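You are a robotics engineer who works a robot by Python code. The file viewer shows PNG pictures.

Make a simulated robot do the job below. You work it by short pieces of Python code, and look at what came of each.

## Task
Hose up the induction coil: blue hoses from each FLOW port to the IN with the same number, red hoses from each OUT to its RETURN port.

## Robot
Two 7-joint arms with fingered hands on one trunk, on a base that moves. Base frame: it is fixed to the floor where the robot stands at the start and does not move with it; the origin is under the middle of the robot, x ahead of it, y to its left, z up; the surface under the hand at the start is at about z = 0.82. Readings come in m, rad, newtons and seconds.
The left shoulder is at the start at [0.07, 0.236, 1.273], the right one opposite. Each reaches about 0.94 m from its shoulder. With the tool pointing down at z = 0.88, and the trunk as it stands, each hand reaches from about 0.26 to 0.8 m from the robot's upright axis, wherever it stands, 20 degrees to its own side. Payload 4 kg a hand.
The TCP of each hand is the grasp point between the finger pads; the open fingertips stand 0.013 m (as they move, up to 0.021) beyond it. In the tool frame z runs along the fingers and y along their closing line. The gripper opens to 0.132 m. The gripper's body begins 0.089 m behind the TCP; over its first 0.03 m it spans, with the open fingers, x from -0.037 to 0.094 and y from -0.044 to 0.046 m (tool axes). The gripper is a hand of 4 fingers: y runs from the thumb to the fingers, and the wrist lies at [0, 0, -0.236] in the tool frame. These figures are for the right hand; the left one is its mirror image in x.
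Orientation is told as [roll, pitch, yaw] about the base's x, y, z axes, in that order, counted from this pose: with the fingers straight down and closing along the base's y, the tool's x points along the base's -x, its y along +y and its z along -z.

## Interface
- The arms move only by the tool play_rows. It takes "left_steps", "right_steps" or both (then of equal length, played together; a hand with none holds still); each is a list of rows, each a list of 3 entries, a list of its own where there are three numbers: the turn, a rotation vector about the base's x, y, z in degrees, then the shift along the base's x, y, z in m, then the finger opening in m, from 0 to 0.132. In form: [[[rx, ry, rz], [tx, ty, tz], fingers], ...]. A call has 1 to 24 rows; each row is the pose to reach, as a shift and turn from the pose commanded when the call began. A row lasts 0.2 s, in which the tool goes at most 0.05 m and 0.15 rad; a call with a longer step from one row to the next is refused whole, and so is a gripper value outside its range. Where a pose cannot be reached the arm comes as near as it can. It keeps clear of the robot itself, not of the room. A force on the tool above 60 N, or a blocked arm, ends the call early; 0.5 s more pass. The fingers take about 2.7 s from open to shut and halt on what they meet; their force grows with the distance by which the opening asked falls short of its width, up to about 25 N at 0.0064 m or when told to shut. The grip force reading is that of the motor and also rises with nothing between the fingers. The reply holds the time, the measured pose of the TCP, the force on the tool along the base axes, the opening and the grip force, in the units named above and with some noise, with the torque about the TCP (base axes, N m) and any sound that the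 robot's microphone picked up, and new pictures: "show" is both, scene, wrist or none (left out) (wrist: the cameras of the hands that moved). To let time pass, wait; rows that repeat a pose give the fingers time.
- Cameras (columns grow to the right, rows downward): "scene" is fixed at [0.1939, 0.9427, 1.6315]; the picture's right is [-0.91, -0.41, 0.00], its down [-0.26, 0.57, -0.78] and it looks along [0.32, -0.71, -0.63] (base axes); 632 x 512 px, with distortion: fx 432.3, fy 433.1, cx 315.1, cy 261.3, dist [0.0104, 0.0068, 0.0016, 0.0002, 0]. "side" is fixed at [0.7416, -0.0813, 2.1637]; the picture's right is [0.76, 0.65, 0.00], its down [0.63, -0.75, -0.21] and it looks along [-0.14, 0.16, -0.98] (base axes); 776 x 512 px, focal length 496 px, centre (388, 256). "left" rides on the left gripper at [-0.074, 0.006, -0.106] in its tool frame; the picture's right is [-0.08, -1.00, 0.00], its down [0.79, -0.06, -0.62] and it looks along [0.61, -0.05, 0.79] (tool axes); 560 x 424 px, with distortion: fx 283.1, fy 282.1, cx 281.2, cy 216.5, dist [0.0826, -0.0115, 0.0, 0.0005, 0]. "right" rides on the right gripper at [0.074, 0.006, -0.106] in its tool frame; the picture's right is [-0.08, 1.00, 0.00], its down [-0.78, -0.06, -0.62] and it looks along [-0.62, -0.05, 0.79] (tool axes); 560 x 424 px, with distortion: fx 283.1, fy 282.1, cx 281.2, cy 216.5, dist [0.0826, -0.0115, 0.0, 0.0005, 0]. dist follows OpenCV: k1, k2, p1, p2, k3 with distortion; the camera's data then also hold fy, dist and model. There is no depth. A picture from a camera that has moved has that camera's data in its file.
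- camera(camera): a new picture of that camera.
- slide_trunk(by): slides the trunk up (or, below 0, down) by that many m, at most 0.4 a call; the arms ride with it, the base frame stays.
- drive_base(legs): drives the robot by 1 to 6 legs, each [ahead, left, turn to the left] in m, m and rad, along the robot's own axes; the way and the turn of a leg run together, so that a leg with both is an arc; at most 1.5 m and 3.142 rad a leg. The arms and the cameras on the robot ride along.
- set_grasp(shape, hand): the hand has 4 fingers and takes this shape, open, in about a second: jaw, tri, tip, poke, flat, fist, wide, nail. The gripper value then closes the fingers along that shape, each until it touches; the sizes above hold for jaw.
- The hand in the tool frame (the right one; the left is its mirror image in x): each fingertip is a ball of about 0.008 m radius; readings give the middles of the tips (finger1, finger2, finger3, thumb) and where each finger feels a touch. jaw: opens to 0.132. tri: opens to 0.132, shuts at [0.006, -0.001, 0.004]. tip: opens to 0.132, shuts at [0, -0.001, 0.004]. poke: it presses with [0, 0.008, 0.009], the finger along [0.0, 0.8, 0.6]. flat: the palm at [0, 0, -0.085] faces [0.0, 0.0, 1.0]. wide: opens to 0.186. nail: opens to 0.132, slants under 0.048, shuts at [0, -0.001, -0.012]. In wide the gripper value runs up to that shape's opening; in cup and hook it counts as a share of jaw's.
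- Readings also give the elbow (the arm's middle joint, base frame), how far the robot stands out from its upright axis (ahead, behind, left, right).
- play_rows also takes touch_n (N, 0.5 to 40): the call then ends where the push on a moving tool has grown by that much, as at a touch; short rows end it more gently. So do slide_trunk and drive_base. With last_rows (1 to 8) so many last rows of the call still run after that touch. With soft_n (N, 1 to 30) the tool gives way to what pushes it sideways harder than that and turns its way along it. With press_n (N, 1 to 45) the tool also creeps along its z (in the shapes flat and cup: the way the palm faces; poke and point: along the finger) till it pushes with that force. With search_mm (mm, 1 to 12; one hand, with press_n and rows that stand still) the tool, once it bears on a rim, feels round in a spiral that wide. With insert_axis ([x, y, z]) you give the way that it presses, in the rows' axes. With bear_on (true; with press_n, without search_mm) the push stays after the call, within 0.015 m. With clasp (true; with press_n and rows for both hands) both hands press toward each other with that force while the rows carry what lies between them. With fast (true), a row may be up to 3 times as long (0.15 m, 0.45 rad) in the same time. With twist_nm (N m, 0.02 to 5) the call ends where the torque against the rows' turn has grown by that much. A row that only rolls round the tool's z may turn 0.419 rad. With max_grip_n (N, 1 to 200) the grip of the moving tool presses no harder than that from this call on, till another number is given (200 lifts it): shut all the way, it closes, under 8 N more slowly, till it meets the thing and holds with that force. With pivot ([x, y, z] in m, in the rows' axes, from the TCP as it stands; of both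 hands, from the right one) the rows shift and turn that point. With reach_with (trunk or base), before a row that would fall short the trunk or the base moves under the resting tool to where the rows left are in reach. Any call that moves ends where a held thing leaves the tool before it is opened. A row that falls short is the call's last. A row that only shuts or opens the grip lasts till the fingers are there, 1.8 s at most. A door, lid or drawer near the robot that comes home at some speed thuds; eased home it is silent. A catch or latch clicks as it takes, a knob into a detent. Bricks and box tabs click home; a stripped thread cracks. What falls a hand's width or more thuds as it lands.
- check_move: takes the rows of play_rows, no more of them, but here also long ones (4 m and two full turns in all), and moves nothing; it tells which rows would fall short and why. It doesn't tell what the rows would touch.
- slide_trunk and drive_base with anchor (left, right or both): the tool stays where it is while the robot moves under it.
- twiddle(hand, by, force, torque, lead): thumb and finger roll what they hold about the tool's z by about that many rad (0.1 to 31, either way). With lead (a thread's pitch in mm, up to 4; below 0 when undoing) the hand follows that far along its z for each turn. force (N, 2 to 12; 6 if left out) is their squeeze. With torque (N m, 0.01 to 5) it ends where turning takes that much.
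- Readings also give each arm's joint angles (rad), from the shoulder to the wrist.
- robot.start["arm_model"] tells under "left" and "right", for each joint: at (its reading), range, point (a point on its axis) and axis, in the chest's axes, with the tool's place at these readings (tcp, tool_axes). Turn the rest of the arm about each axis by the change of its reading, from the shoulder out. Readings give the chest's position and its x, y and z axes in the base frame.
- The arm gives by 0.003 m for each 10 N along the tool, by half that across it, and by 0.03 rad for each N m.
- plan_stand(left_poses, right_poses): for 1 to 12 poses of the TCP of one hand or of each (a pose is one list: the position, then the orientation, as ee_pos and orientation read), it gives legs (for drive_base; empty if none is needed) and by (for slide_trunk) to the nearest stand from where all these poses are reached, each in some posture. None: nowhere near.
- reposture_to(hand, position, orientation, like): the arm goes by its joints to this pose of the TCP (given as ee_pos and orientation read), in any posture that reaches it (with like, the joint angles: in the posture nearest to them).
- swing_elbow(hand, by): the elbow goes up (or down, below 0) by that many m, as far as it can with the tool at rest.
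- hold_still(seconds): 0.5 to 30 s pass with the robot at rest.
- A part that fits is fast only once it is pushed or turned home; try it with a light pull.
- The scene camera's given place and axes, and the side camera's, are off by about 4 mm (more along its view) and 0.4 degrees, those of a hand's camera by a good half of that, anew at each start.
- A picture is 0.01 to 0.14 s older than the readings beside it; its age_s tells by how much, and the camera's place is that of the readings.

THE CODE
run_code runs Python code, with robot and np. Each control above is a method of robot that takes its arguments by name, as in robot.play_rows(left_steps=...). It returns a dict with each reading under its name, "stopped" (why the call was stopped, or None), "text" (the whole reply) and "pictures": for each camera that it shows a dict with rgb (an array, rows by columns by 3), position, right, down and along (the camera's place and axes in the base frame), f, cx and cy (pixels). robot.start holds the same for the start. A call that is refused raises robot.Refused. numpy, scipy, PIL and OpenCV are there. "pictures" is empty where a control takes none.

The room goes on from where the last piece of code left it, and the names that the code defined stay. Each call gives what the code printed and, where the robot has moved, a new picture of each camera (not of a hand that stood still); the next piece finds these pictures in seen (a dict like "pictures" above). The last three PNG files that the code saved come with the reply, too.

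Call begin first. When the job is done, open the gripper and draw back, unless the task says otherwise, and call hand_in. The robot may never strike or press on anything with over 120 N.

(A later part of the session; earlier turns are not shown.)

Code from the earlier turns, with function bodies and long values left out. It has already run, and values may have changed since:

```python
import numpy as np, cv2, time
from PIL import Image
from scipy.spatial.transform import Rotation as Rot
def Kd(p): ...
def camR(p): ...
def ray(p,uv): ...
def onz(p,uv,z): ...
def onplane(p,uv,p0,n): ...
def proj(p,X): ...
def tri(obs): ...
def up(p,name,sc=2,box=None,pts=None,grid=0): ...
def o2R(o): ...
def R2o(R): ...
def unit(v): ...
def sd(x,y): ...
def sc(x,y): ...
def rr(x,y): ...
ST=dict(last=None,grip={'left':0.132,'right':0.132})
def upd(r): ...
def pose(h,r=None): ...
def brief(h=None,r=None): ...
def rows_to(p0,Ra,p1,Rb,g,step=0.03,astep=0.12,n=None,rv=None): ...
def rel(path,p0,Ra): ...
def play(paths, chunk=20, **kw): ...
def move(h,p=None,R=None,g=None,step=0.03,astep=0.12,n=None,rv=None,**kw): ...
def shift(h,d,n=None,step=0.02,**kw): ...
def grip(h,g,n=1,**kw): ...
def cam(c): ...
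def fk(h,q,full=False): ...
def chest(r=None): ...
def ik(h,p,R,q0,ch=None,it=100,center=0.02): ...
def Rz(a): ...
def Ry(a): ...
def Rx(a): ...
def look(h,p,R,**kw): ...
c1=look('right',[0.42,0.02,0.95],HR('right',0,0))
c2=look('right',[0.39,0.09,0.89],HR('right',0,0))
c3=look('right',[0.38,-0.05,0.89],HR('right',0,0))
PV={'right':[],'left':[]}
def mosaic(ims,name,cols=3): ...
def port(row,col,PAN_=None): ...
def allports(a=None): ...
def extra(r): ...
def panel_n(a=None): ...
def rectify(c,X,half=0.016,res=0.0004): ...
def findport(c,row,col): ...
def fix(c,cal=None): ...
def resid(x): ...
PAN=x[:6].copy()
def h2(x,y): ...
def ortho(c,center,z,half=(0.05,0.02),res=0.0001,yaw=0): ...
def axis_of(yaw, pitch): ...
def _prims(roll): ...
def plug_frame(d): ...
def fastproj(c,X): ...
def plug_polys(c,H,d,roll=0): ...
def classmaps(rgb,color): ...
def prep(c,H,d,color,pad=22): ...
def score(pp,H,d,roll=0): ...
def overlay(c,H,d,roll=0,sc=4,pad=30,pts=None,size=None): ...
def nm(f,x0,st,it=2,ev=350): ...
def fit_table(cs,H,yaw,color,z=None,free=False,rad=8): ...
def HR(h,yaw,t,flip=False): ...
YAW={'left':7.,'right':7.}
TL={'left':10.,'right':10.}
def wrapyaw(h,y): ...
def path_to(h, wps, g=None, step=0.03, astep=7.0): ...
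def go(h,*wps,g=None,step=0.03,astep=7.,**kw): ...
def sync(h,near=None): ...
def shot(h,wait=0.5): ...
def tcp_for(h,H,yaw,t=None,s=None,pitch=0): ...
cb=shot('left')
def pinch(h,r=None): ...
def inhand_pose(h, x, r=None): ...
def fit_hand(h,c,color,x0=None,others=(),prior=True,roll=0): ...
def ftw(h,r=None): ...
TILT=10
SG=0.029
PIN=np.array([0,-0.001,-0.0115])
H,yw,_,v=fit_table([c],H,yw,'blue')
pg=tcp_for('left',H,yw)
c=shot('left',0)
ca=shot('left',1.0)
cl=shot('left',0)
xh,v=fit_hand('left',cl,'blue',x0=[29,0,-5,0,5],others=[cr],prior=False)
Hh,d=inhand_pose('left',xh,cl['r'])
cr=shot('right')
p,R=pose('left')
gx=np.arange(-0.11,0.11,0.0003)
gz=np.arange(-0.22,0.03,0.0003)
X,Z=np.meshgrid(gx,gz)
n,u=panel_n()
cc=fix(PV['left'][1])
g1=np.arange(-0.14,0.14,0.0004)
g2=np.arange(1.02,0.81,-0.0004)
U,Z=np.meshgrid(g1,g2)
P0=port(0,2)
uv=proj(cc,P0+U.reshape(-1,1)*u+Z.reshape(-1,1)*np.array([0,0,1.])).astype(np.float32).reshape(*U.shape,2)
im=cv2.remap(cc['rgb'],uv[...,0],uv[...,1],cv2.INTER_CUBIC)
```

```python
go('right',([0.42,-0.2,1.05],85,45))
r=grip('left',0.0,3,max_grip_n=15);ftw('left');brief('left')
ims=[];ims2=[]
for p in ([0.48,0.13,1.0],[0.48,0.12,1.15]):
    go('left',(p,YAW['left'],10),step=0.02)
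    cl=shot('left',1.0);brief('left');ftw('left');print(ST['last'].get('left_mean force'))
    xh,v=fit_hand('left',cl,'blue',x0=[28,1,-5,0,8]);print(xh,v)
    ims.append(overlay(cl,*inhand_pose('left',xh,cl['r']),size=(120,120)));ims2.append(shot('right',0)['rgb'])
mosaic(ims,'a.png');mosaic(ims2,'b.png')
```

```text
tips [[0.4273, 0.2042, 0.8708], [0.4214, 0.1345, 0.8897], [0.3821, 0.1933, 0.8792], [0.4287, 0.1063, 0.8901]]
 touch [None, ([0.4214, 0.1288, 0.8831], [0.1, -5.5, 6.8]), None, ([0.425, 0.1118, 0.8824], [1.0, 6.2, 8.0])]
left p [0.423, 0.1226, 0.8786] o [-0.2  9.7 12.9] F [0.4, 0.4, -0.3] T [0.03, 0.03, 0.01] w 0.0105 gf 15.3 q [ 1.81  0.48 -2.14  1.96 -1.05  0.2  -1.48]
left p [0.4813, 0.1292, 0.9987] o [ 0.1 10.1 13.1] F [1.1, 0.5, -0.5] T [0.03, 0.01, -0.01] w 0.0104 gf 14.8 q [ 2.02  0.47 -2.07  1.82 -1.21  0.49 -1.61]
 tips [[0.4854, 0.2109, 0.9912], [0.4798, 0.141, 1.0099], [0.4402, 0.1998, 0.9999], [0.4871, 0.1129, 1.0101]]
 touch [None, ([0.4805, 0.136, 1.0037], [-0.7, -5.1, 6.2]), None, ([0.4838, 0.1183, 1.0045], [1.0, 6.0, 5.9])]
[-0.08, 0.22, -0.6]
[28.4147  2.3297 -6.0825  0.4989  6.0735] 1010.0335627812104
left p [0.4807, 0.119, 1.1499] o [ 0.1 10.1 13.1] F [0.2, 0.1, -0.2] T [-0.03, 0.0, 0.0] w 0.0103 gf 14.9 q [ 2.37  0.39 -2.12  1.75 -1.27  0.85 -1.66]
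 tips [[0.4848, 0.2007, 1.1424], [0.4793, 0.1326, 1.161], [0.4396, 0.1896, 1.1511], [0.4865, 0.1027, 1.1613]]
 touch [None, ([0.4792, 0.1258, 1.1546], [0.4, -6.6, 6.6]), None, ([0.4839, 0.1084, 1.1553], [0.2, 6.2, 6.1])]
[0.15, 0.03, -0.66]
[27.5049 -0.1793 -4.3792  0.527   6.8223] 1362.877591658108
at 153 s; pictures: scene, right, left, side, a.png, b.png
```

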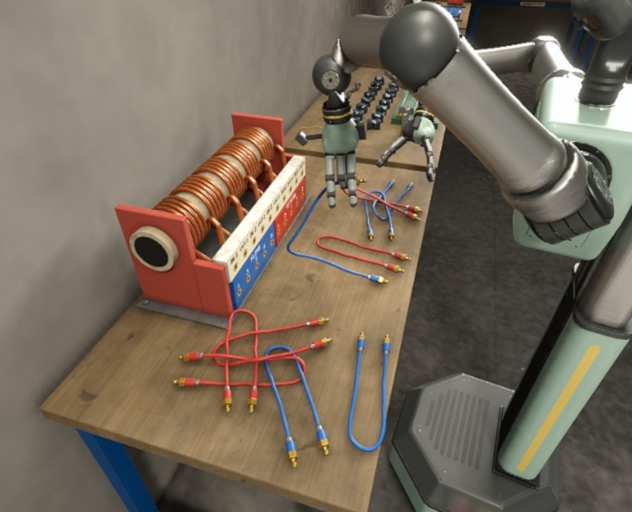

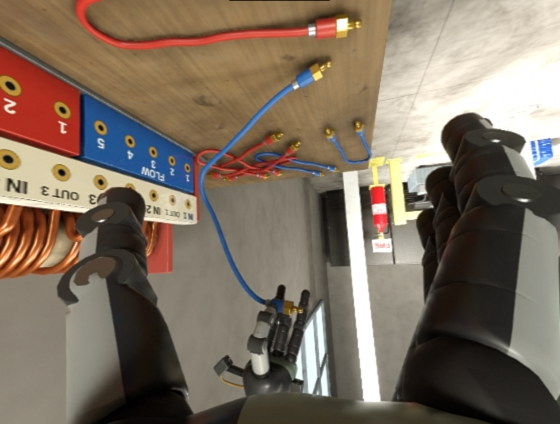

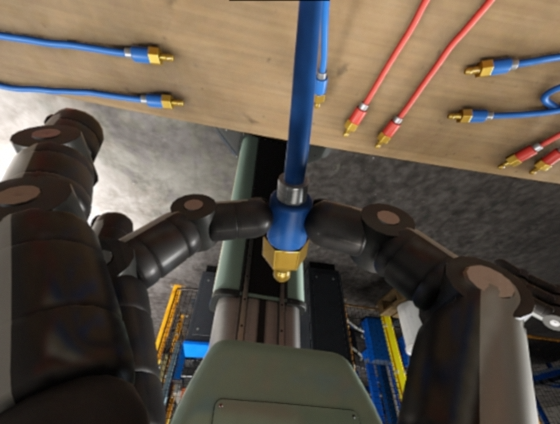

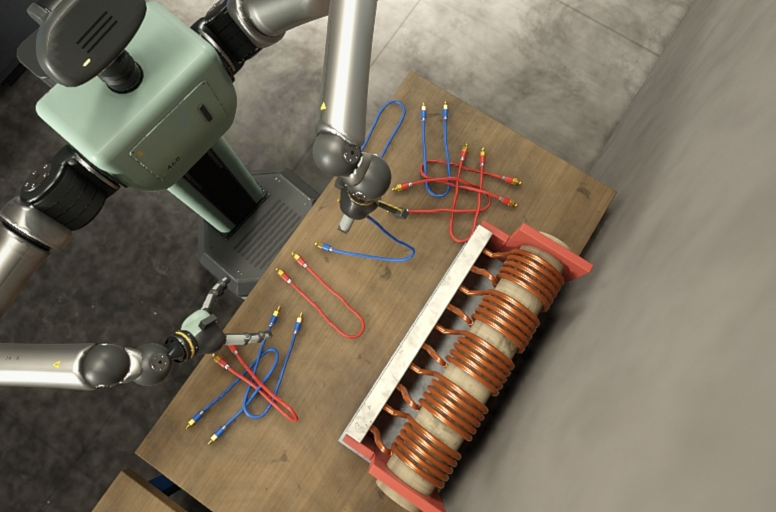

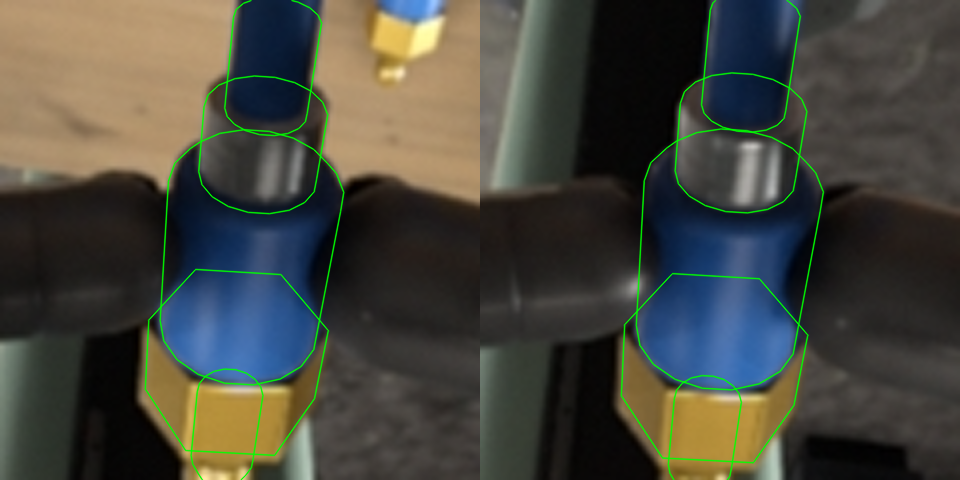

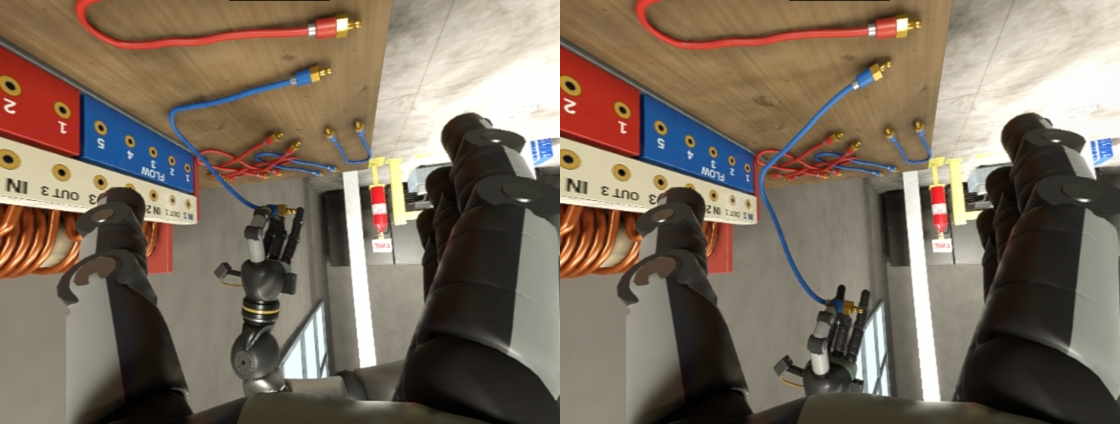

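```python
r=upd(robot.slide_trunk(by=0.17));extra(r);brief()
go('right',([0.42,-0.25,1.12],75,45))
c0=shot('right',1.0)
go('left',([0.50,0.10,1.32],-90,10),astep=5)
c1_=shot('right',1.0)
go('left',([0.50,0.08,1.32],7,10),astep=5)
c2_=shot('right',1.0);brief('left');ftw('left')
mosaic([np.rot90(k['rgb'],2) for k in (c0,c1_,c2_)],'a.png')
```

```text
left p [0.4801, 0.1196, 1.319] o [ 0.1 10.1 13.2] F [0.8, 0.4, -0.3] T [-0.01, 0.02, -0.02] w 0.0102 gf 14.7 q [ 2.37  0.39 -2.13  1.76 -1.26  0.86 -1.66]
right p [0.4201, -0.2006, 1.2208] o [  0.  -44.7  85. ] F [-0.1, -0.5, -0.5] T [0.01, 0.01, -0.03] w 0.1317 gf 0.1 q [ 2.07  1.42 -2.08  2.24 -0.85  0.5  -0.49]
left p [0.4999, 0.0798, 1.3204] o [  -0.5    9.9 -173.2] F [-0.5, 0.2, -1.2] T [-0.03, -0.05, 0.05] w 0.0093 gf 15.3 q [ 2.38  0.36 -1.98  1.92 -1.24  0.49  1.64]
 tips [[0.4869, -0.0009, 1.3121], [0.4998, 0.0666, 1.3307], [0.5331, 0.0051, 1.3207], [0.496, 0.0965, 1.332]]
 touch [None, ([0.4984, 0.071, 1.3244], [-1.9, -4.5, 6.1]), None, ([0.4959, 0.0887, 1.325], [-2.2, 7.8, 6.6])]
at 169 s; pictures: scene, right, left, side, a.png
```

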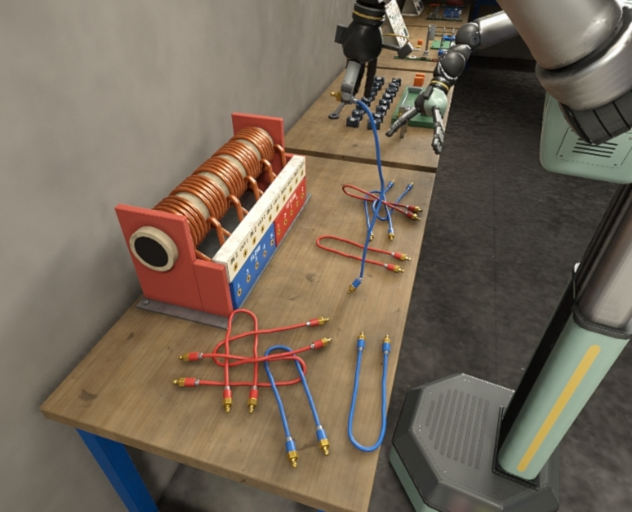

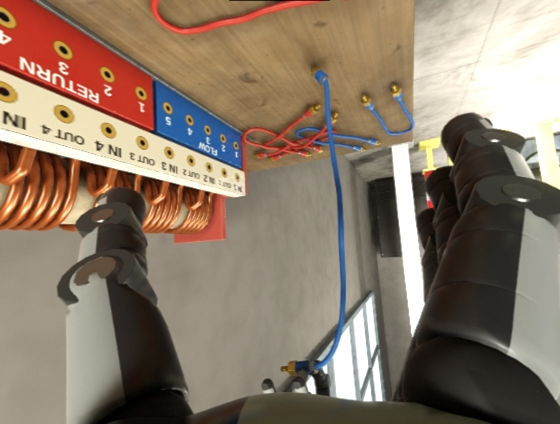

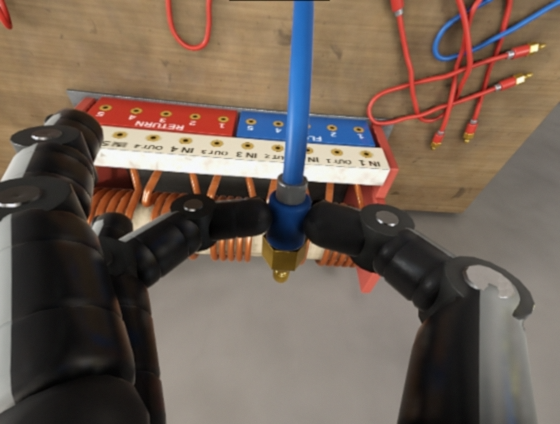

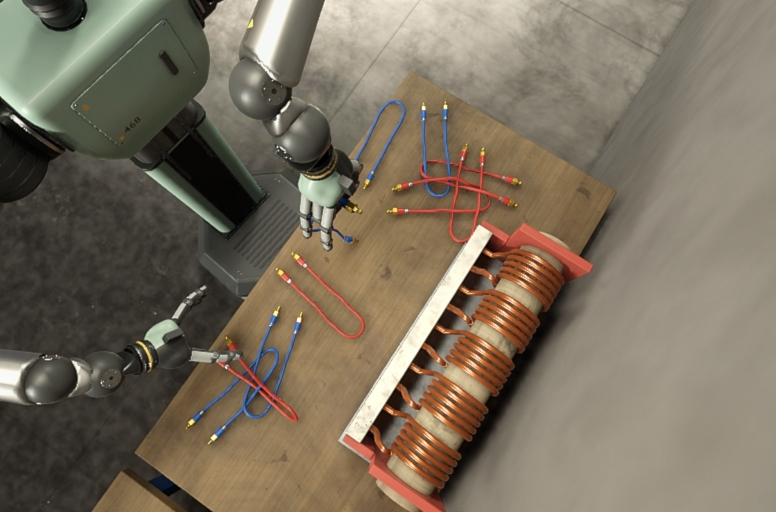

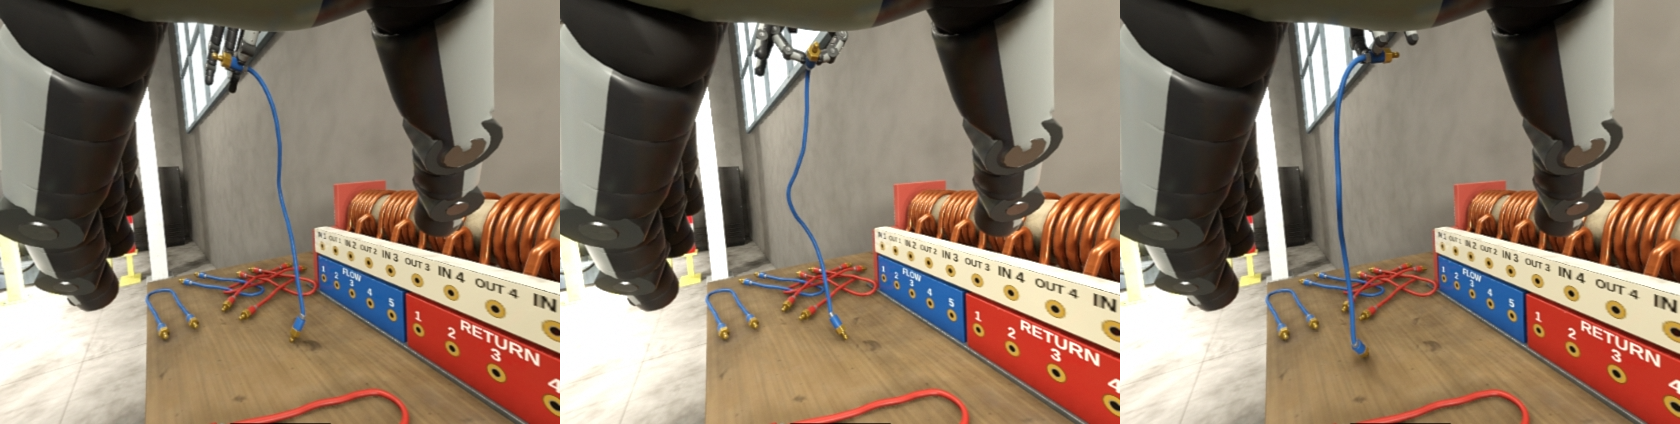

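```python
n,u=panel_n();PY=float(np.degrees(PAN[3]))
go('left',([0.48,0.06,1.345],7,10),([0.43,0.03,1.345],7,10),step=0.012)
upd(robot.hold_still(seconds=1.5))
go('left',([0.45,0.03,1.31],7,10),([0.53,0.035,1.24],7,10),([0.60,0.04,1.13],7,10),([0.63,0.045,1.06],7,10),step=0.015)
r=upd(robot.slide_trunk(by=-0.17));extra(r)
go('right',([0.58,-0.14,0.96],60,25))
cr=shot('right');cl=shot('left',0);brief();ftw('left')
xh,v=fit_hand('left',cl,'blue',x0=[28,1,-5,0,8]);print(xh,v)
Hh,d=inhand_pose('left',xh,cl['r'])
mosaic([overlay(k,Hh,d,size=(200,160),pts=proj(k,port(0,4))) for k in (cl,cr)],'a.png')
```

```text
left p [0.6296, 0.0475, 0.8904] o [  -0.3   10.1 -173.3] F [-0.7, -0.3, -0.2] T [0.0, 0.03, 0.01] w 0.0091 gf 14.3 q [ 1.8   0.08 -2.23  1.35 -0.96  0.18  1.43]
right p [0.58, -0.1413, 0.9588] o [ -0.2 -24.9  60. ] F [0.0, -0.1, -0.1] T [0.01, 0.0, -0.01] w 0.1317 gf 0.0 q [ 1.84  0.78 -2.04  1.84 -0.81  0.1   0.04]
 tips [[0.6165, -0.0332, 0.8824], [0.6294, 0.0343, 0.9008], [0.6627, -0.0272, 0.891], [0.6257, 0.0643, 0.9019]]
 touch [None, ([0.6295, 0.0407, 0.8948], [-0.2, -6.3, 6.1]), None, ([0.6276, 0.0583, 0.8952], [0.0, 6.2, 6.8])]
[28.7308 -1.1683 -7.7707 -0.419   7.5349] 1195.6168167125425
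at 185 s; pictures: scene, right, left, side, a.png
```

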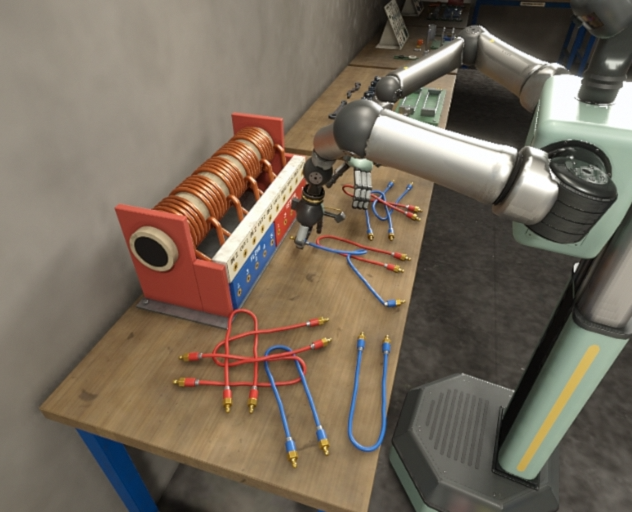

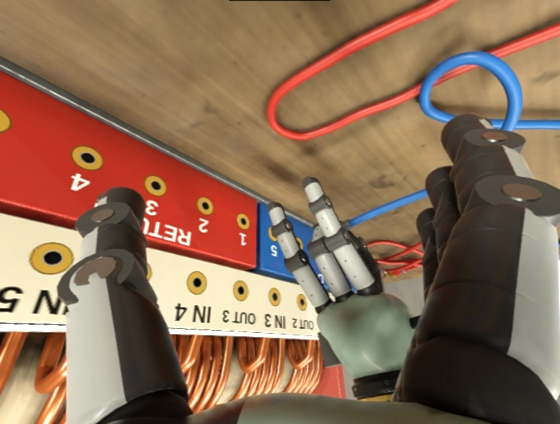

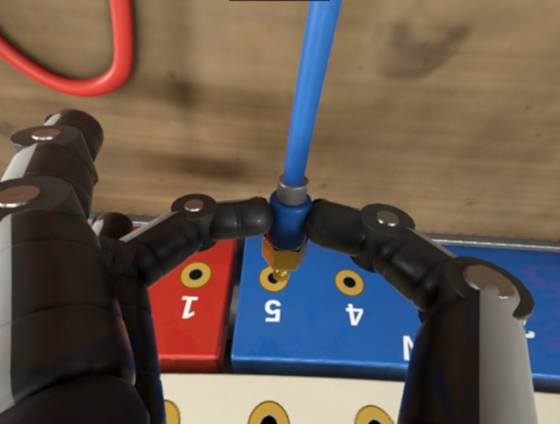

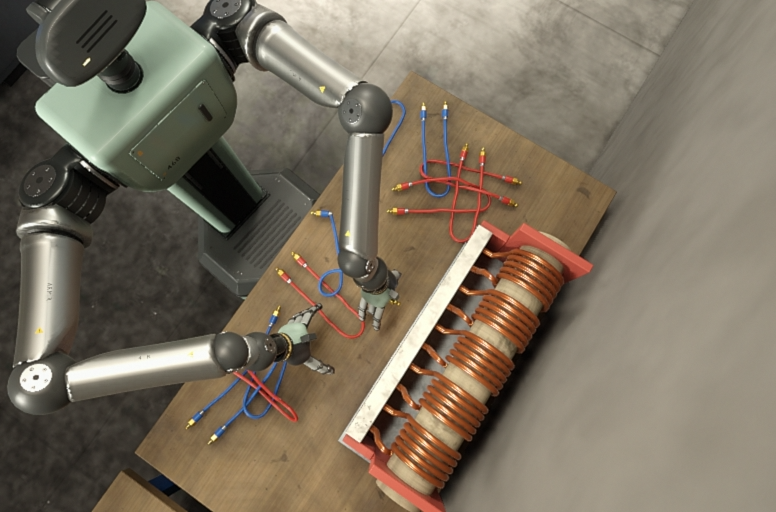

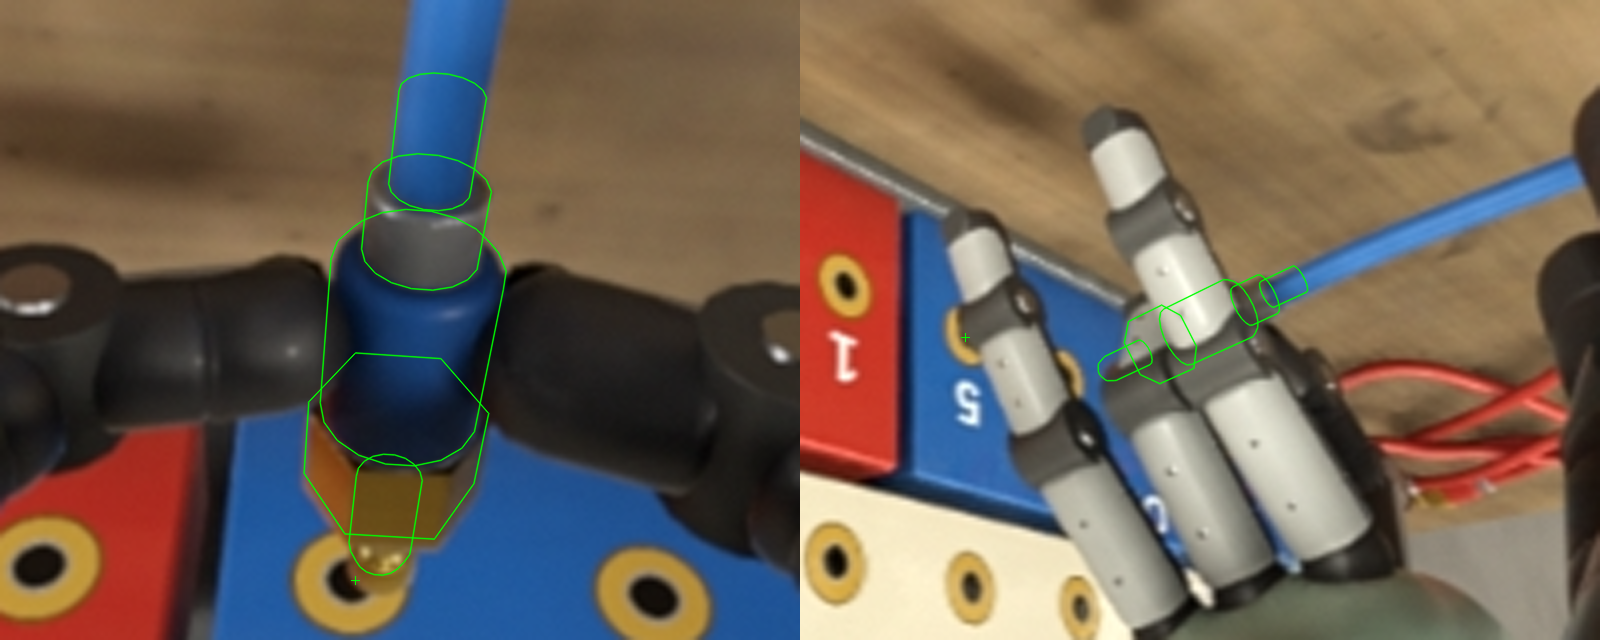

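```python
REL={}
for h in ('left','right'):
    A=[]
    for c in PV[h]+([cl,ca,cb] if h=='left' else [cr,c1,c2,c3]):
        raw=c.get('raw',c);p,R=pose(h,c['r']);Rc=camR(raw)
        A.append((R.T@(raw['position']-p),R.T@Rc))
    t=np.array([a[0] for a in A]);Rm=Rot.from_matrix([a[1] for a in A]).mean()
    e=np.array([(Rot.from_matrix(a[1])*Rm.inv()).as_rotvec() for a in A])
    print(h,t.mean(0),t.std(0)*1000,e.std(0)*1000);REL[h]=(t.mean(0),Rm.as_matrix())
for k in range(4):
    c=cam('left');print(c['position'],c['along'],c['r']['left_ee_pos'],c['r']['left_orientation'],c['r']['clock'])
c=fix(c)
for r_ in (0,1):
    for c_ in range(10):
        o=findport(c,r_,c_)
        if o is not None: print(r_,c_,o[0]-proj(c,port(r_,c_)))
```

```text
left [-0.0736  0.0063 -0.1059] [0.8983 1.2064 0.8654] [1.7675 1.5656 1.2757]
right [ 0.0736  0.0063 -0.1057] [1.1227 1.1152 0.7235] [1.7238 2.0398 1.403 ]
[0.5406 0.0285 0.9804] [ 0.7321  0.1379 -0.6671] [0.6296, 0.0475, 0.8904] [-0.005, 0.176, -3.024] 185.3
[0.5406 0.0285 0.9804] [ 0.7321  0.1379 -0.6671] [0.6296, 0.0475, 0.8904] [-0.005, 0.176, -3.024] 185.3
[0.5406 0.0285 0.9804] [ 0.7321  0.1379 -0.6671] [0.6296, 0.0475, 0.8904] [-0.005, 0.176, -3.024] 185.3
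[0.5406 0.0285 0.9804] [ 0.7321  0.1379 -0.6671] [0.6296, 0.0475, 0.8904] [-0.005, 0.176, -3.024] 185.3
0 3 [-1.2773 -0.1532]
0 5 [-0.813 -0.137]
at 185 s; pictures: none, as the robot has not moved
```

```python
lib7=r'''
def tool_from(c):
    h=c['name'];raw=c.get('raw',c);R=camR(raw)@REL[h][1].T
    return np.array(raw['position'])-R@np.array([0.074 if h=='right' else -0.074,0.006,-0.106]),R
def inhand_pose(h,x,c):
    p,R=tool_from(c);F=R@HR(h,0,0).T     # pitch is counted from the tool's x
    d=F@axis_of(x[3],x[4]);P_=p+R@PIN+F@np.array([0,x[1],x[2]])/1000
    return P_+d*x[0]/1000,d
def fit_hand(h,c,color,x0=None,others=(),roll=0,w=(0.3,1,3,0.1,0.3),wide=True):
    x0=np.array([SG*1000,0,-5,0,-2.]) if x0 is None else np.array(x0,float)
    H,d=inhand_pose(h,x0,c);pps=[prep(k,H,d,color,pad=30) for k in (c,)+tuple(others)]
    for pp in pps: pp[2][...,1]*=2.0
    def f(x):
        H,d=inhand_pose(h,x,c);return -sum(score(pp,H,d,roll) for pp in pps)+np.sum(np.array(w)*(x-x0)**2)
    cand=sorted([(f(x0+[0,0,0,a,b]),a,b) for a in ((-8,0,8) if wide else (0,)) for b in ((-12,-6,0,6,12) if wide else (0,))])
    x,v=nm(f,x0+[0,0,0,cand[0][1],cand[0][2]],[2,1.5,1.5,4,4],it=3,ev=250)
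    return x,-v
def port_offset(c,near=None):
    # shift (along panel, up) that the seen ports have from the model in this picture
    n,u=panel_n();D=[];W=[]
    for r_ in (0,1):
        for c_ in range(10):
            o=findport(c,r_,c_)
            if o is not None:
                X=port(r_,c_);D.append(onplane(c,o[0],X,n)-X)
                W.append(1. if near is None else 1/(0.04+np.linalg.norm(X-near))**2)
    if not D: return np.zeros(3),0
    return np.average(D,0,W),len(D)
def rshift(h,d,rv=(0,0,0),n=None,hold=0,**kw):
    d=np.array(d,float);rv=np.array(rv,float)
    if n is None:n=int(max(1,np.ceil(np.linalg.norm(d)/0.012),np.ceil(np.linalg.norm(rv)/4)))
    rows=[[(rv*(i+1)/n).tolist(),(d*(i+1)/n).tolist(),ST['grip'][h]] for i in range(n)]
    return upd(robot.play_rows(**{h+'_steps':rows+[rows[-1]]*hold},**kw))
def tip_err(h,c,xh,row,col,vis=True):
    n,u=panel_n();X=port(row,col);off,k=port_offset(c,X) if vis else (np.zeros(3),0)
    H,d=inhand_pose(h,xh,c);T=H+d*0.016-(X+off)
    return np.array([T@n,T@u,T[2]]),d,off,k
def align(h,xh,row,col,gap,tilt,c=None,tol=0.0005,it=3,dz=0,verbose=True):
    n,u=panel_n()
    for k in range(it+1):
        if c is None: c=shot(h,0.5 if k else 0)
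        e,d,off,m=tip_err(h,c,xh,row,col);e=e+[gap,0,-dz]
        p,R=tool_from(c);Rw=HR(h,PY-xh[3],tilt);rv=Rot.from_matrix(Rw@R.T)
        if verbose: print(' align',np.round(e*1000,1),'ang',round(np.degrees(rv.magnitude()),1),'off',np.round(off*1000,1),m)
        if k==it or (np.abs(e[1:]).max()<tol and abs(e[0])<0.0015 and rv.magnitude()<0.02): break
        H,d=inhand_pose(h,xh,c);a=H+d*0.016-p
        if rv.magnitude()<0.015: rv=Rot.identity()
        dp=-(e[0]*n+e[1]*u+np.array([0,0,e[2]]))-(rv.apply(a)-a)
        r=rshift(h,dp,np.degrees(rv.as_rotvec()));extra(r);c=None
    YAW[h],TL[h]=PY-xh[3],tilt
    return c
'''
open('lib7.py','w').write(lib7); exec(lib7)
good=[v for v in [ca] ]
xh,v=fit_hand('left',ca,'blue');print(xh,v)
xh2,v=fit_hand('left',cl,'blue');print(xh2,v)
ims=[overlay(k,*inhand_pose('left',xh,k),sc=5,size=(110,140)) for k in (ca,cl)]
c=align('left',xh,0,4,0.005,6,it=2)
ims.append(overlay(c,*inhand_pose('left',xh,c),sc=5,size=(110,140),pts=proj(c,port(0,4))));brief('left');ftw('left')
mosaic(ims,'a.png')
```

```text
[28.7089  0.8535 -6.1051  0.4142 -6.198 ] 381.6493636757891
[27.8455  0.9958 -7.1544 -0.429  -1.3785] 1178.367932608448
 align [-48.2  -1.7  25.9] ang 4.1 off [ 0.1 -0.8 -0.1] 2
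 align [ 0.6 -1.1  0.6] ang 0.3 off [0. 0. 0.] 0
 align [-0.3  0.1 -0.3] ang 0.3 off [0. 0. 0.] 0
left p [0.6768, 0.0492, 0.8663] o [  -0.1    6.1 -173.4] F [0.8, 1.1, 0.2] T [-0.02, 0.0, 0.01] w 0.009 gf 14.8 q [ 1.63 -0.02 -2.19  0.9  -1.05  0.32  1.14]
 tips [[0.663, -0.0315, 0.8601], [0.6773, 0.0362, 0.8768], [0.7097, -0.0256, 0.8656], [0.6737, 0.0661, 0.8779]]
 touch [None, ([0.6773, 0.0419, 0.8715], [0.1, -5.7, 5.4]), None, ([0.6749, 0.06, 0.8711], [-0.2, 6.3, 6.8])]
at 188 s; pictures: scene, left, side, a.png
```

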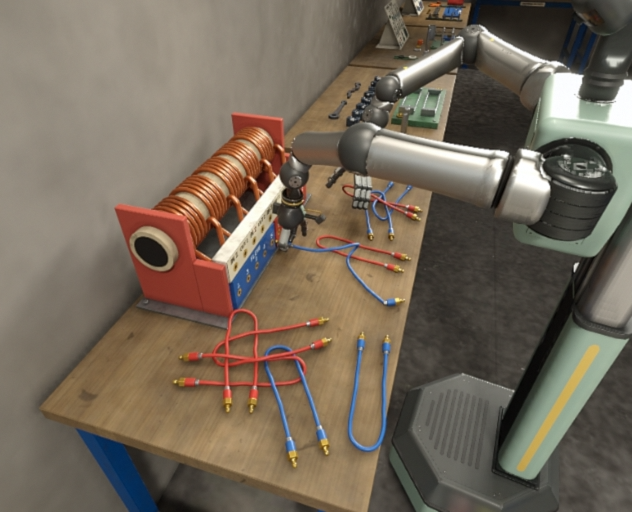

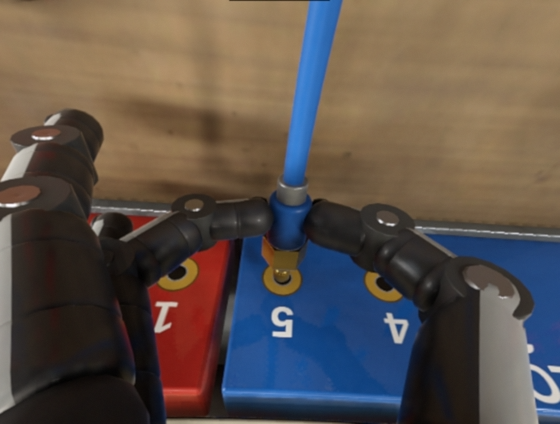

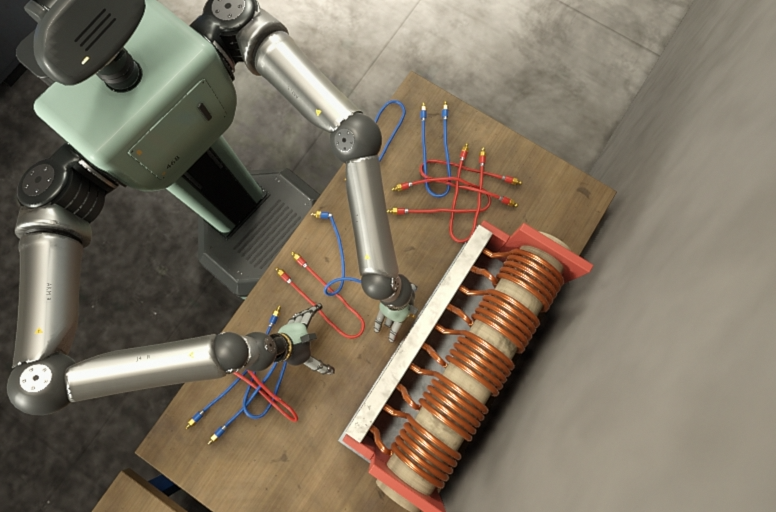

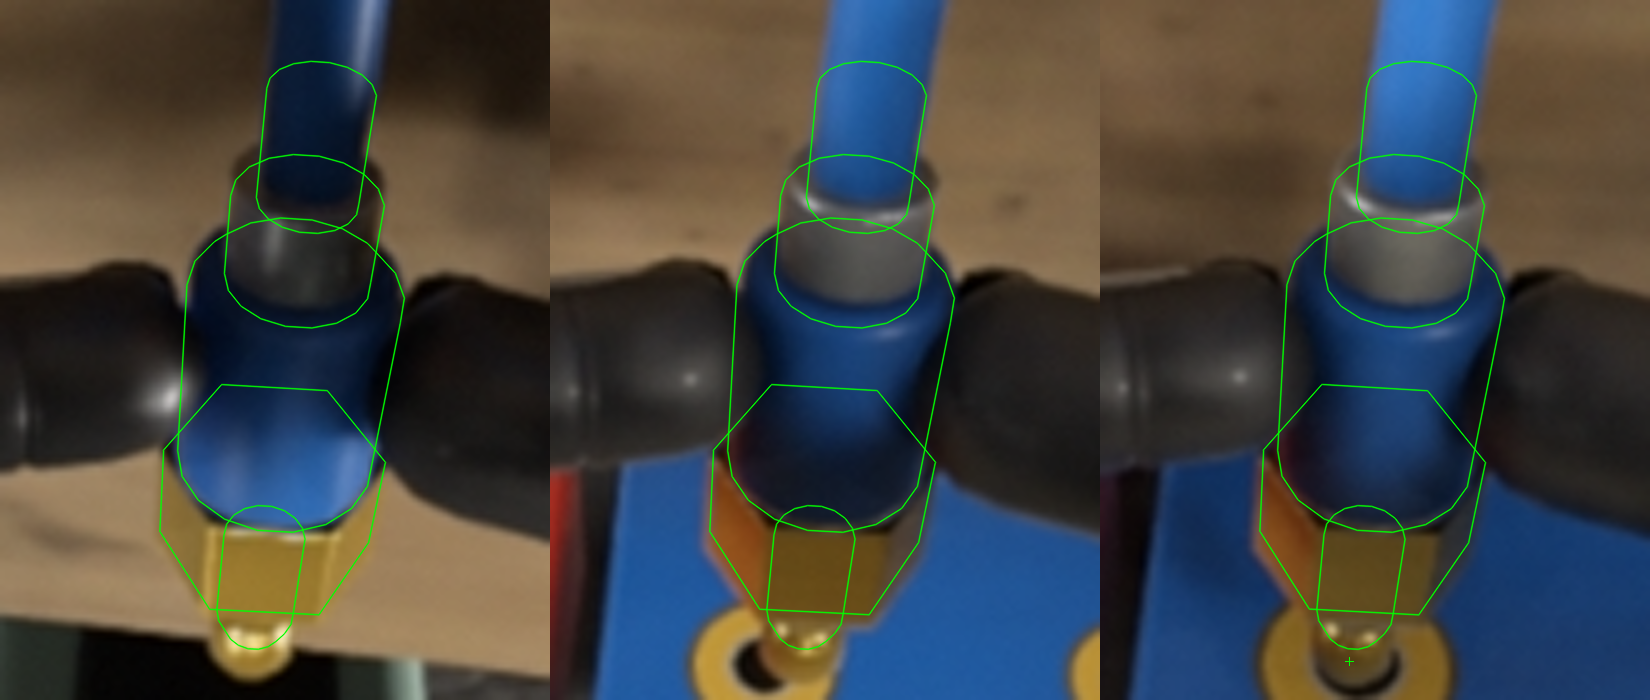

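```python
lib8=r'''
from scipy.ndimage import map_coordinates, gaussian_filter
def grads(c,sig):
    key='_g%.1f'%sig
    if key not in c:
        f=np.sqrt(c['rgb'].astype(np.float32)+4)*16
        c[key]=(np.stack([gaussian_filter(f[...,k],sig,order=(0,1)) for k in range(3)],-1)*sig*2.5,np.stack([gaussian_filter(f[...,k],sig,order=(1,0)) for k in range(3)],-1)*sig*2.5)
    return c[key]
def plug_edges(c,H,d,roll):
    pol=plug_polys(c,H,d,roll);sc=(c['position']-H)@d;mid=[.008,-.006,-.023,-.038,-.047]
    order=sorted(range(5),key=lambda i:-abs(mid[i]-sc));P_=[];N_=[];W_=[]
    for k,(cl,p) in enumerate(pol):
        e=np.roll(p,-1,0)-p;L=np.linalg.norm(e,axis=1);cum=np.r_[0,np.cumsum(L)];t=(np.arange(60)+.5)/60*cum[-1]
        j=np.searchsorted(cum,t)-1;q=p[j]+e[j]*((t-cum[j])/L[j])[:,None];nn=np.c_[e[j,1],-e[j,0]]/L[j,None]
        w=np.ones(60)*cum[-1]/60*[3.,1.5,1,1,0][order[k]]
        for cl2,p2 in pol[k+1:]:
            e2=np.roll(p2,-1,0)-p2;n2=np.c_[e2[:,1],-e2[:,0]]/(np.linalg.norm(e2,axis=1)[:,None]+1e-9)
            if ((p2.mean(0)-p2[0])@n2[0])>0:n2=-n2
            dist=((q[:,None,:]-p2[None])*n2[None]).sum(2).max(1);w=w*np.clip(dist/1.0,0,1)
        P_.append(q);N_.append(nn);W_.append(w)
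    return np.vstack(P_),np.vstack(N_),np.concatenate(W_)
def escore(c,H,d,roll,sig):
    q,nn,w=plug_edges(c,H,d,roll);gx,gy=grads(c,sig);m=q.astype(np.float32)
    a=cv2.remap(gx,m[None,:,0],m[None,:,1],cv2.INTER_LINEAR)[0];b=cv2.remap(gy,m[None,:,0],m[None,:,1],cv2.INTER_LINEAR)[0]
    g=np.linalg.norm(a*nn[:,:1]+b*nn[:,1:],axis=1);t=np.linalg.norm(-a*nn[:,1:]+b*nn[:,:1],axis=1)
    g=np.maximum(g-0.7*t,0)
    return (w*(g/(g+40)-0.2)).sum()
def fit_edge(h,c,x0=None,others=(),sd=(3,1.5,1.2,4,5,10),starts=None):
    x0=np.array([SG*1000,1,-5.5,0,0,0.]) if x0 is None else np.r_[x0,0.][:6]
    def f(x,sig): 
        H,d=inhand_pose(h,x,c);return -sum(escore(k,H,d,x[5],sig) for k in (c,)+tuple(others))+0.7*np.sum(((x-x0)/np.array(sd))**2)
    cand=sorted([(f(x0+[a,0,0,y_,b,0],1.6),a,y_,b) for a in (-4,-2,0,2,4) for y_ in (-4,0,4) for b in (-8,-4,0,4,8)])
    res=[]
    for _,a,y_,b in cand[:3]:
        x,v=nm(lambda x:f(x,1.6),x0+[a,0,0,y_,b,0],[1.5,1,1,2,3,6],it=1,ev=200)
        x,v=nm(lambda x:f(x,0.9),x,[1,.6,.6,1.5,2,4],it=2,ev=200);res.append((v,x))
    res.sort(key=lambda a:a[0]);return res[0][1],-res[0][0]
'''
open('lib8.py','w').write(lib8); exec(lib8)
ims=[];t0=time.time()
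for k in (ca,cl,c):
    x_,v=fit_edge('left',k);H_,d_=inhand_pose('left',x_,k);p_,R_=tool_from(k);print(x_,v,R_.T@(H_+d_*.016-p_))
    ims.append(overlay(k,H_,d_,roll=x_[5],sc=5,size=(110,140)))
print(time.time()-t0);mosaic(ims,'a.png')
```

```text
[27.7224  0.8536 -6.1518 -0.1546  0.2711  1.7389] 106.75047527656186 [ 0.0437 -0.0017 -0.0056]
[27.7877  1.0251 -6.6798 -0.6135  1.2623 -0.4019] 107.4032838855382 [ 0.0438 -0.0016 -0.0058]
[27.3156  0.806  -5.9522 -0.1302  1.1485 -3.0765] 74.51373151246062 [ 0.0433 -0.0017 -0.0064]
14.713477373123169
at 188 s; pictures: a.png
```

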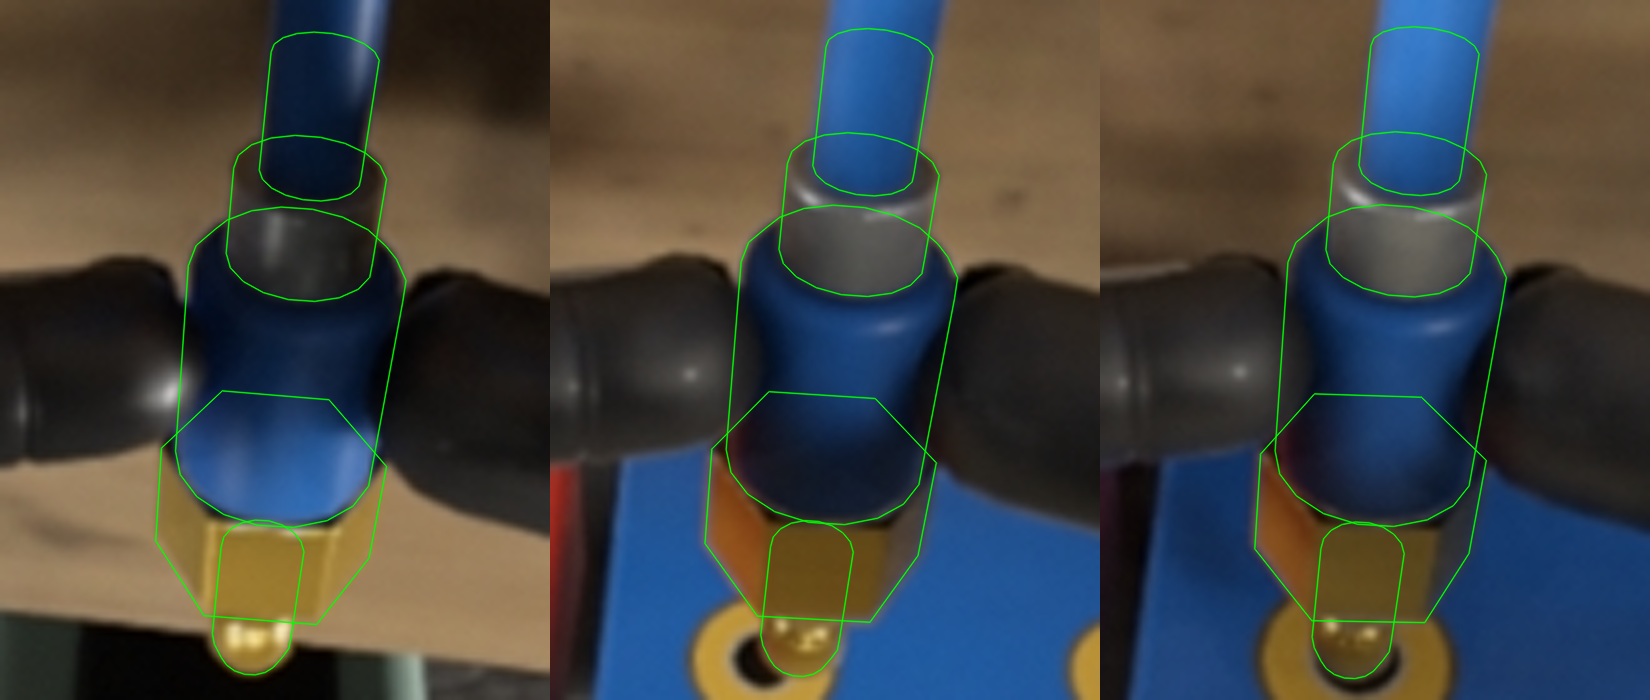

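```python
xh=np.array([27.6,0.9,-6.2,-0.2,0.8,0])
c=align('left',xh,0,4,0.003,5,c=c,it=2)
ims=[overlay(c,*inhand_pose('left',xh,c),sc=4,size=(110,150),pts=proj(c,port(0,4)))]
def push(h,dist,f,st=0.001):
    n,u=panel_n();return rshift(h,n*dist,n=max(1,int(round(dist/st))),touch_n=f)
for k in range(3):
    r=push('left',0.007,8);brief('left');c=shot('left',0);e=tip_err('left',c,xh,0,4,False)[0];print(np.round(e*1000,1));ftw('left')
    ims.append(overlay(c,*inhand_pose('left',xh,c),sc=4,size=(110,150),pts=proj(c,port(0,4))))
    if r['stopped']:break
mosaic(ims,'a.png',4)
```

```text
align [-3.7  0.5  4.9] ang 1.1 off [0. 0. 0.] 0
 align [ 0.9  1.5 -2.1] ang 0.4 off [-0.1  0.8  2.1] 1
 align [-0.4 -0.3 -1.1] ang 0.5 off [-0.   0.3  3.1] 1
left p [0.687, 0.0524, 0.864] o [  -0.3    5.  -173.4] F [0.5, 1.0, -0.4] T [-0.03, 0.0, 0.0] w 0.009 gf 14.7 q [ 1.61 -0.07 -2.22  0.78 -1.06  0.39  1.09]
[3.2 0.2 2. ]
 tips [[0.6732, -0.0283, 0.858], [0.6877, 0.0393, 0.8745], [0.7199, -0.0224, 0.8625], [0.6841, 0.0693, 0.8756]]
 touch [None, ([0.6874, 0.0457, 0.8688], [-0.1, -6.3, 5.7]), None, ([0.6858, 0.0625, 0.8694], [0.3, 7.0, 6.3])]
left p [0.6922, 0.0517, 0.8629] o [  -0.3    4.8 -173.4] F [-5.3, 0.2, -0.9] T [-0.02, 0.0, 0.05] w 0.0091 gf 14.8 q [ 1.59 -0.1  -2.21  0.7  -1.09  0.41  1.03]
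[8.1 0.8 0.7]
 tips [[0.6783, -0.029, 0.8569], [0.693, 0.0392, 0.8721], [0.725, -0.0231, 0.8612], [0.6894, 0.0686, 0.8746]]
 touch [None, ([0.6931, 0.0454, 0.8676], [0.5, -6.2, 4.6]), None, ([0.6932, 0.063, 0.8683], [2.6, 6.1, 6.5])]
left p [0.6972, 0.0522, 0.8629] o [  -0.3    4.8 -173.3] F [-11.3, 1.1, 0.4] T [0.0, -0.06, 0.04] w 0.0093 gf 14.9 q [ 1.57 -0.13 -2.25  0.62 -1.09  0.46  1.01]
[12.4  1.8  1.1]
 tips [[0.6834, -0.0285, 0.8569], [0.6979, 0.04, 0.8734], [0.7301, -0.0226, 0.8612], [0.6943, 0.0691, 0.8746]]
 touch [None, ([0.6982, 0.0447, 0.8677], [0.3, -4.6, 5.8]), None, ([0.6983, 0.0634, 0.8698], [2.9, 6.2, 5.0])]
at 196 s; pictures: scene, left, side, a.png
```

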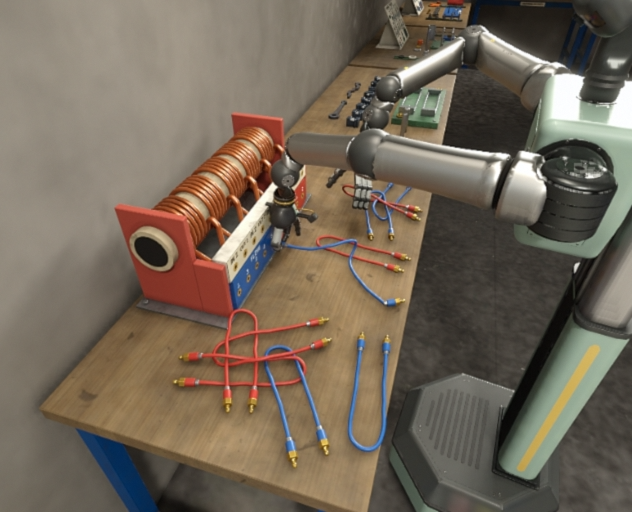

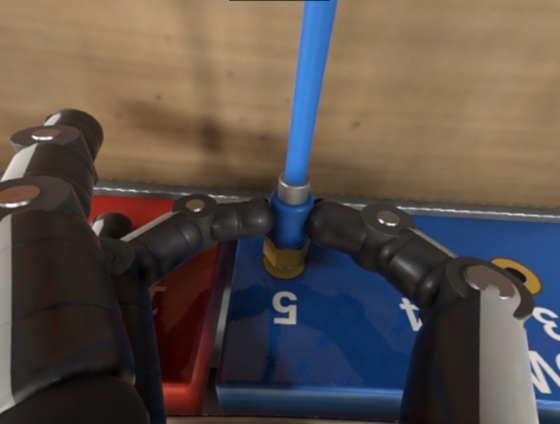

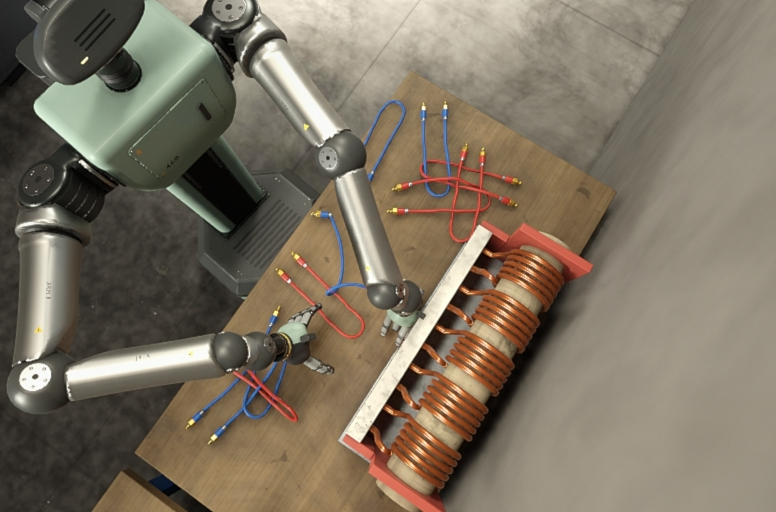

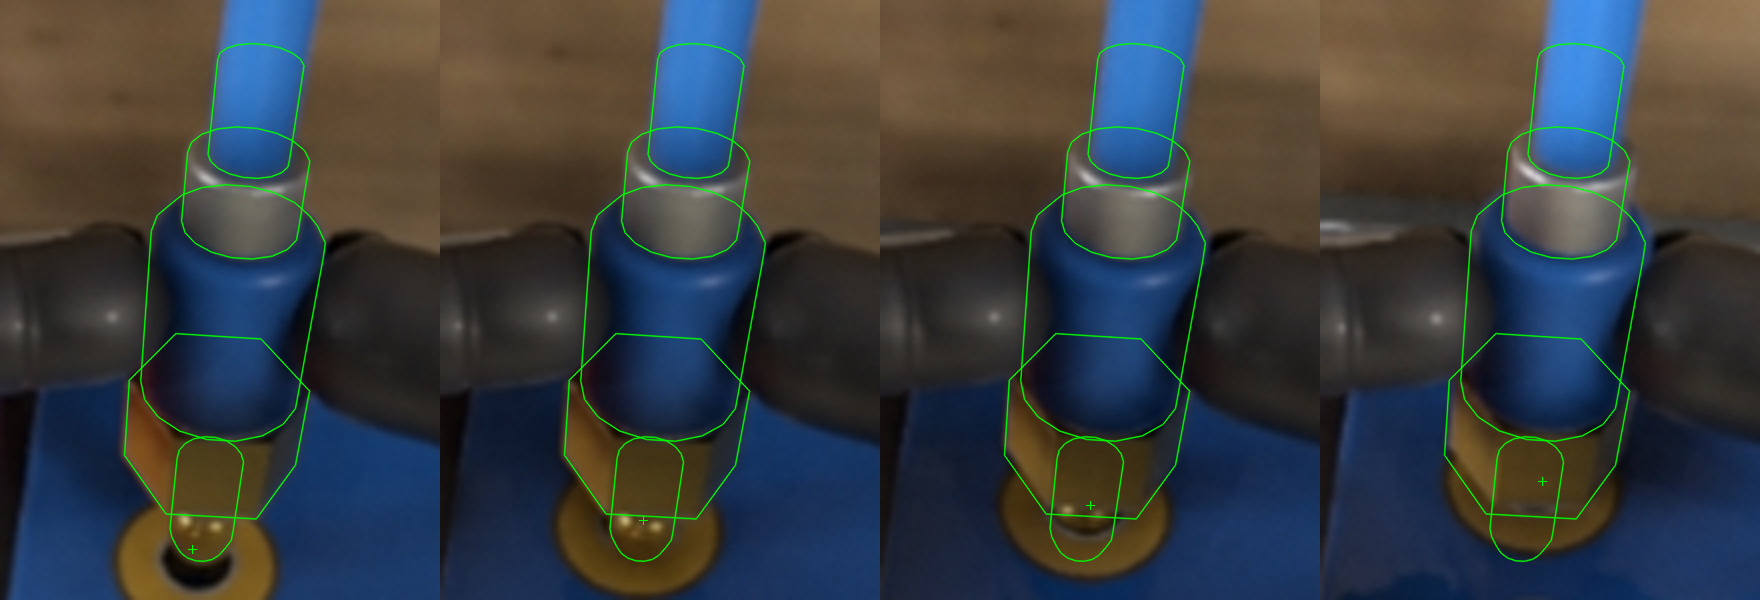

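```python
ims=[]
for k in range(4):
    r=push('left',0.002,12);brief('left');c=shot('left',0);e=tip_err('left',c,xh,0,4,False)[0];print(np.round(e*1000,1),r['left_touch'])
    ims.append(overlay(c,*inhand_pose('left',xh,c),sc=4,size=(110,150),pts=proj(c,port(0,4))))
    if 'click' in r['text'] or r['left_force'][0]<-24:break
mosaic(ims,'a.png',4)
```

```text
left p [0.6974, 0.0517, 0.863] o [  -0.3    4.8 -173.5] F [-13.8, -0.1, 0.9] T [-0.03, -0.08, -0.07] w 0.0095 gf 15.3 q [ 1.56 -0.14 -2.26  0.59 -1.08  0.48  1.  ]
[14.6  1.8  1.2] [None, [-0.0015, 0.007, -0.0052], [0.0299, 0.0773, 0.0035], [0.0026, -0.0107, -0.0061]]
left p [0.6986, 0.052, 0.8629] o [   0.     4.8 -173.5] F [-16.8, 0.5, 1.8] T [0.02, -0.09, -0.3] w 0.0098 gf 14.5 q [ 1.56 -0.14 -2.26  0.6  -1.08  0.47  1.  ]
[14.6  1.8  2. ] [None, [-0.0011, 0.0066, -0.006], [0.0297, 0.0771, 0.0034], [0.0022, -0.0127, -0.0064]]
left p [0.6993, 0.0512, 0.8628] o [   0.1    4.8 -174.1] F [-23.1, 1.1, 1.3] T [-0.06, -0.26, -0.48] w 0.0098 gf 15.1 q [ 1.56 -0.15 -2.27  0.57 -1.08  0.49  0.99]
[15.6  2.3  0.5] [None, [-0.0007, 0.0062, -0.0062], [0.029, 0.0774, 0.0045], [0.0019, -0.0117, -0.0064]]
left p [0.7014, 0.0509, 0.864] o [   0.     5.  -174.4] F [-29.6, 3.1, 1.6] T [-0.09, -0.47, -0.77] w 0.0098 gf 14.9 q [ 1.55 -0.16 -2.28  0.56 -1.07  0.5   0.98]
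[17.9  2.7  2.2] [None, [-0.0012, 0.0065, -0.0063], [0.0277, 0.0769, 0.0043], [0.0024, -0.012, -0.0061]]
at 198 s; pictures: scene, left, side, a.png
```

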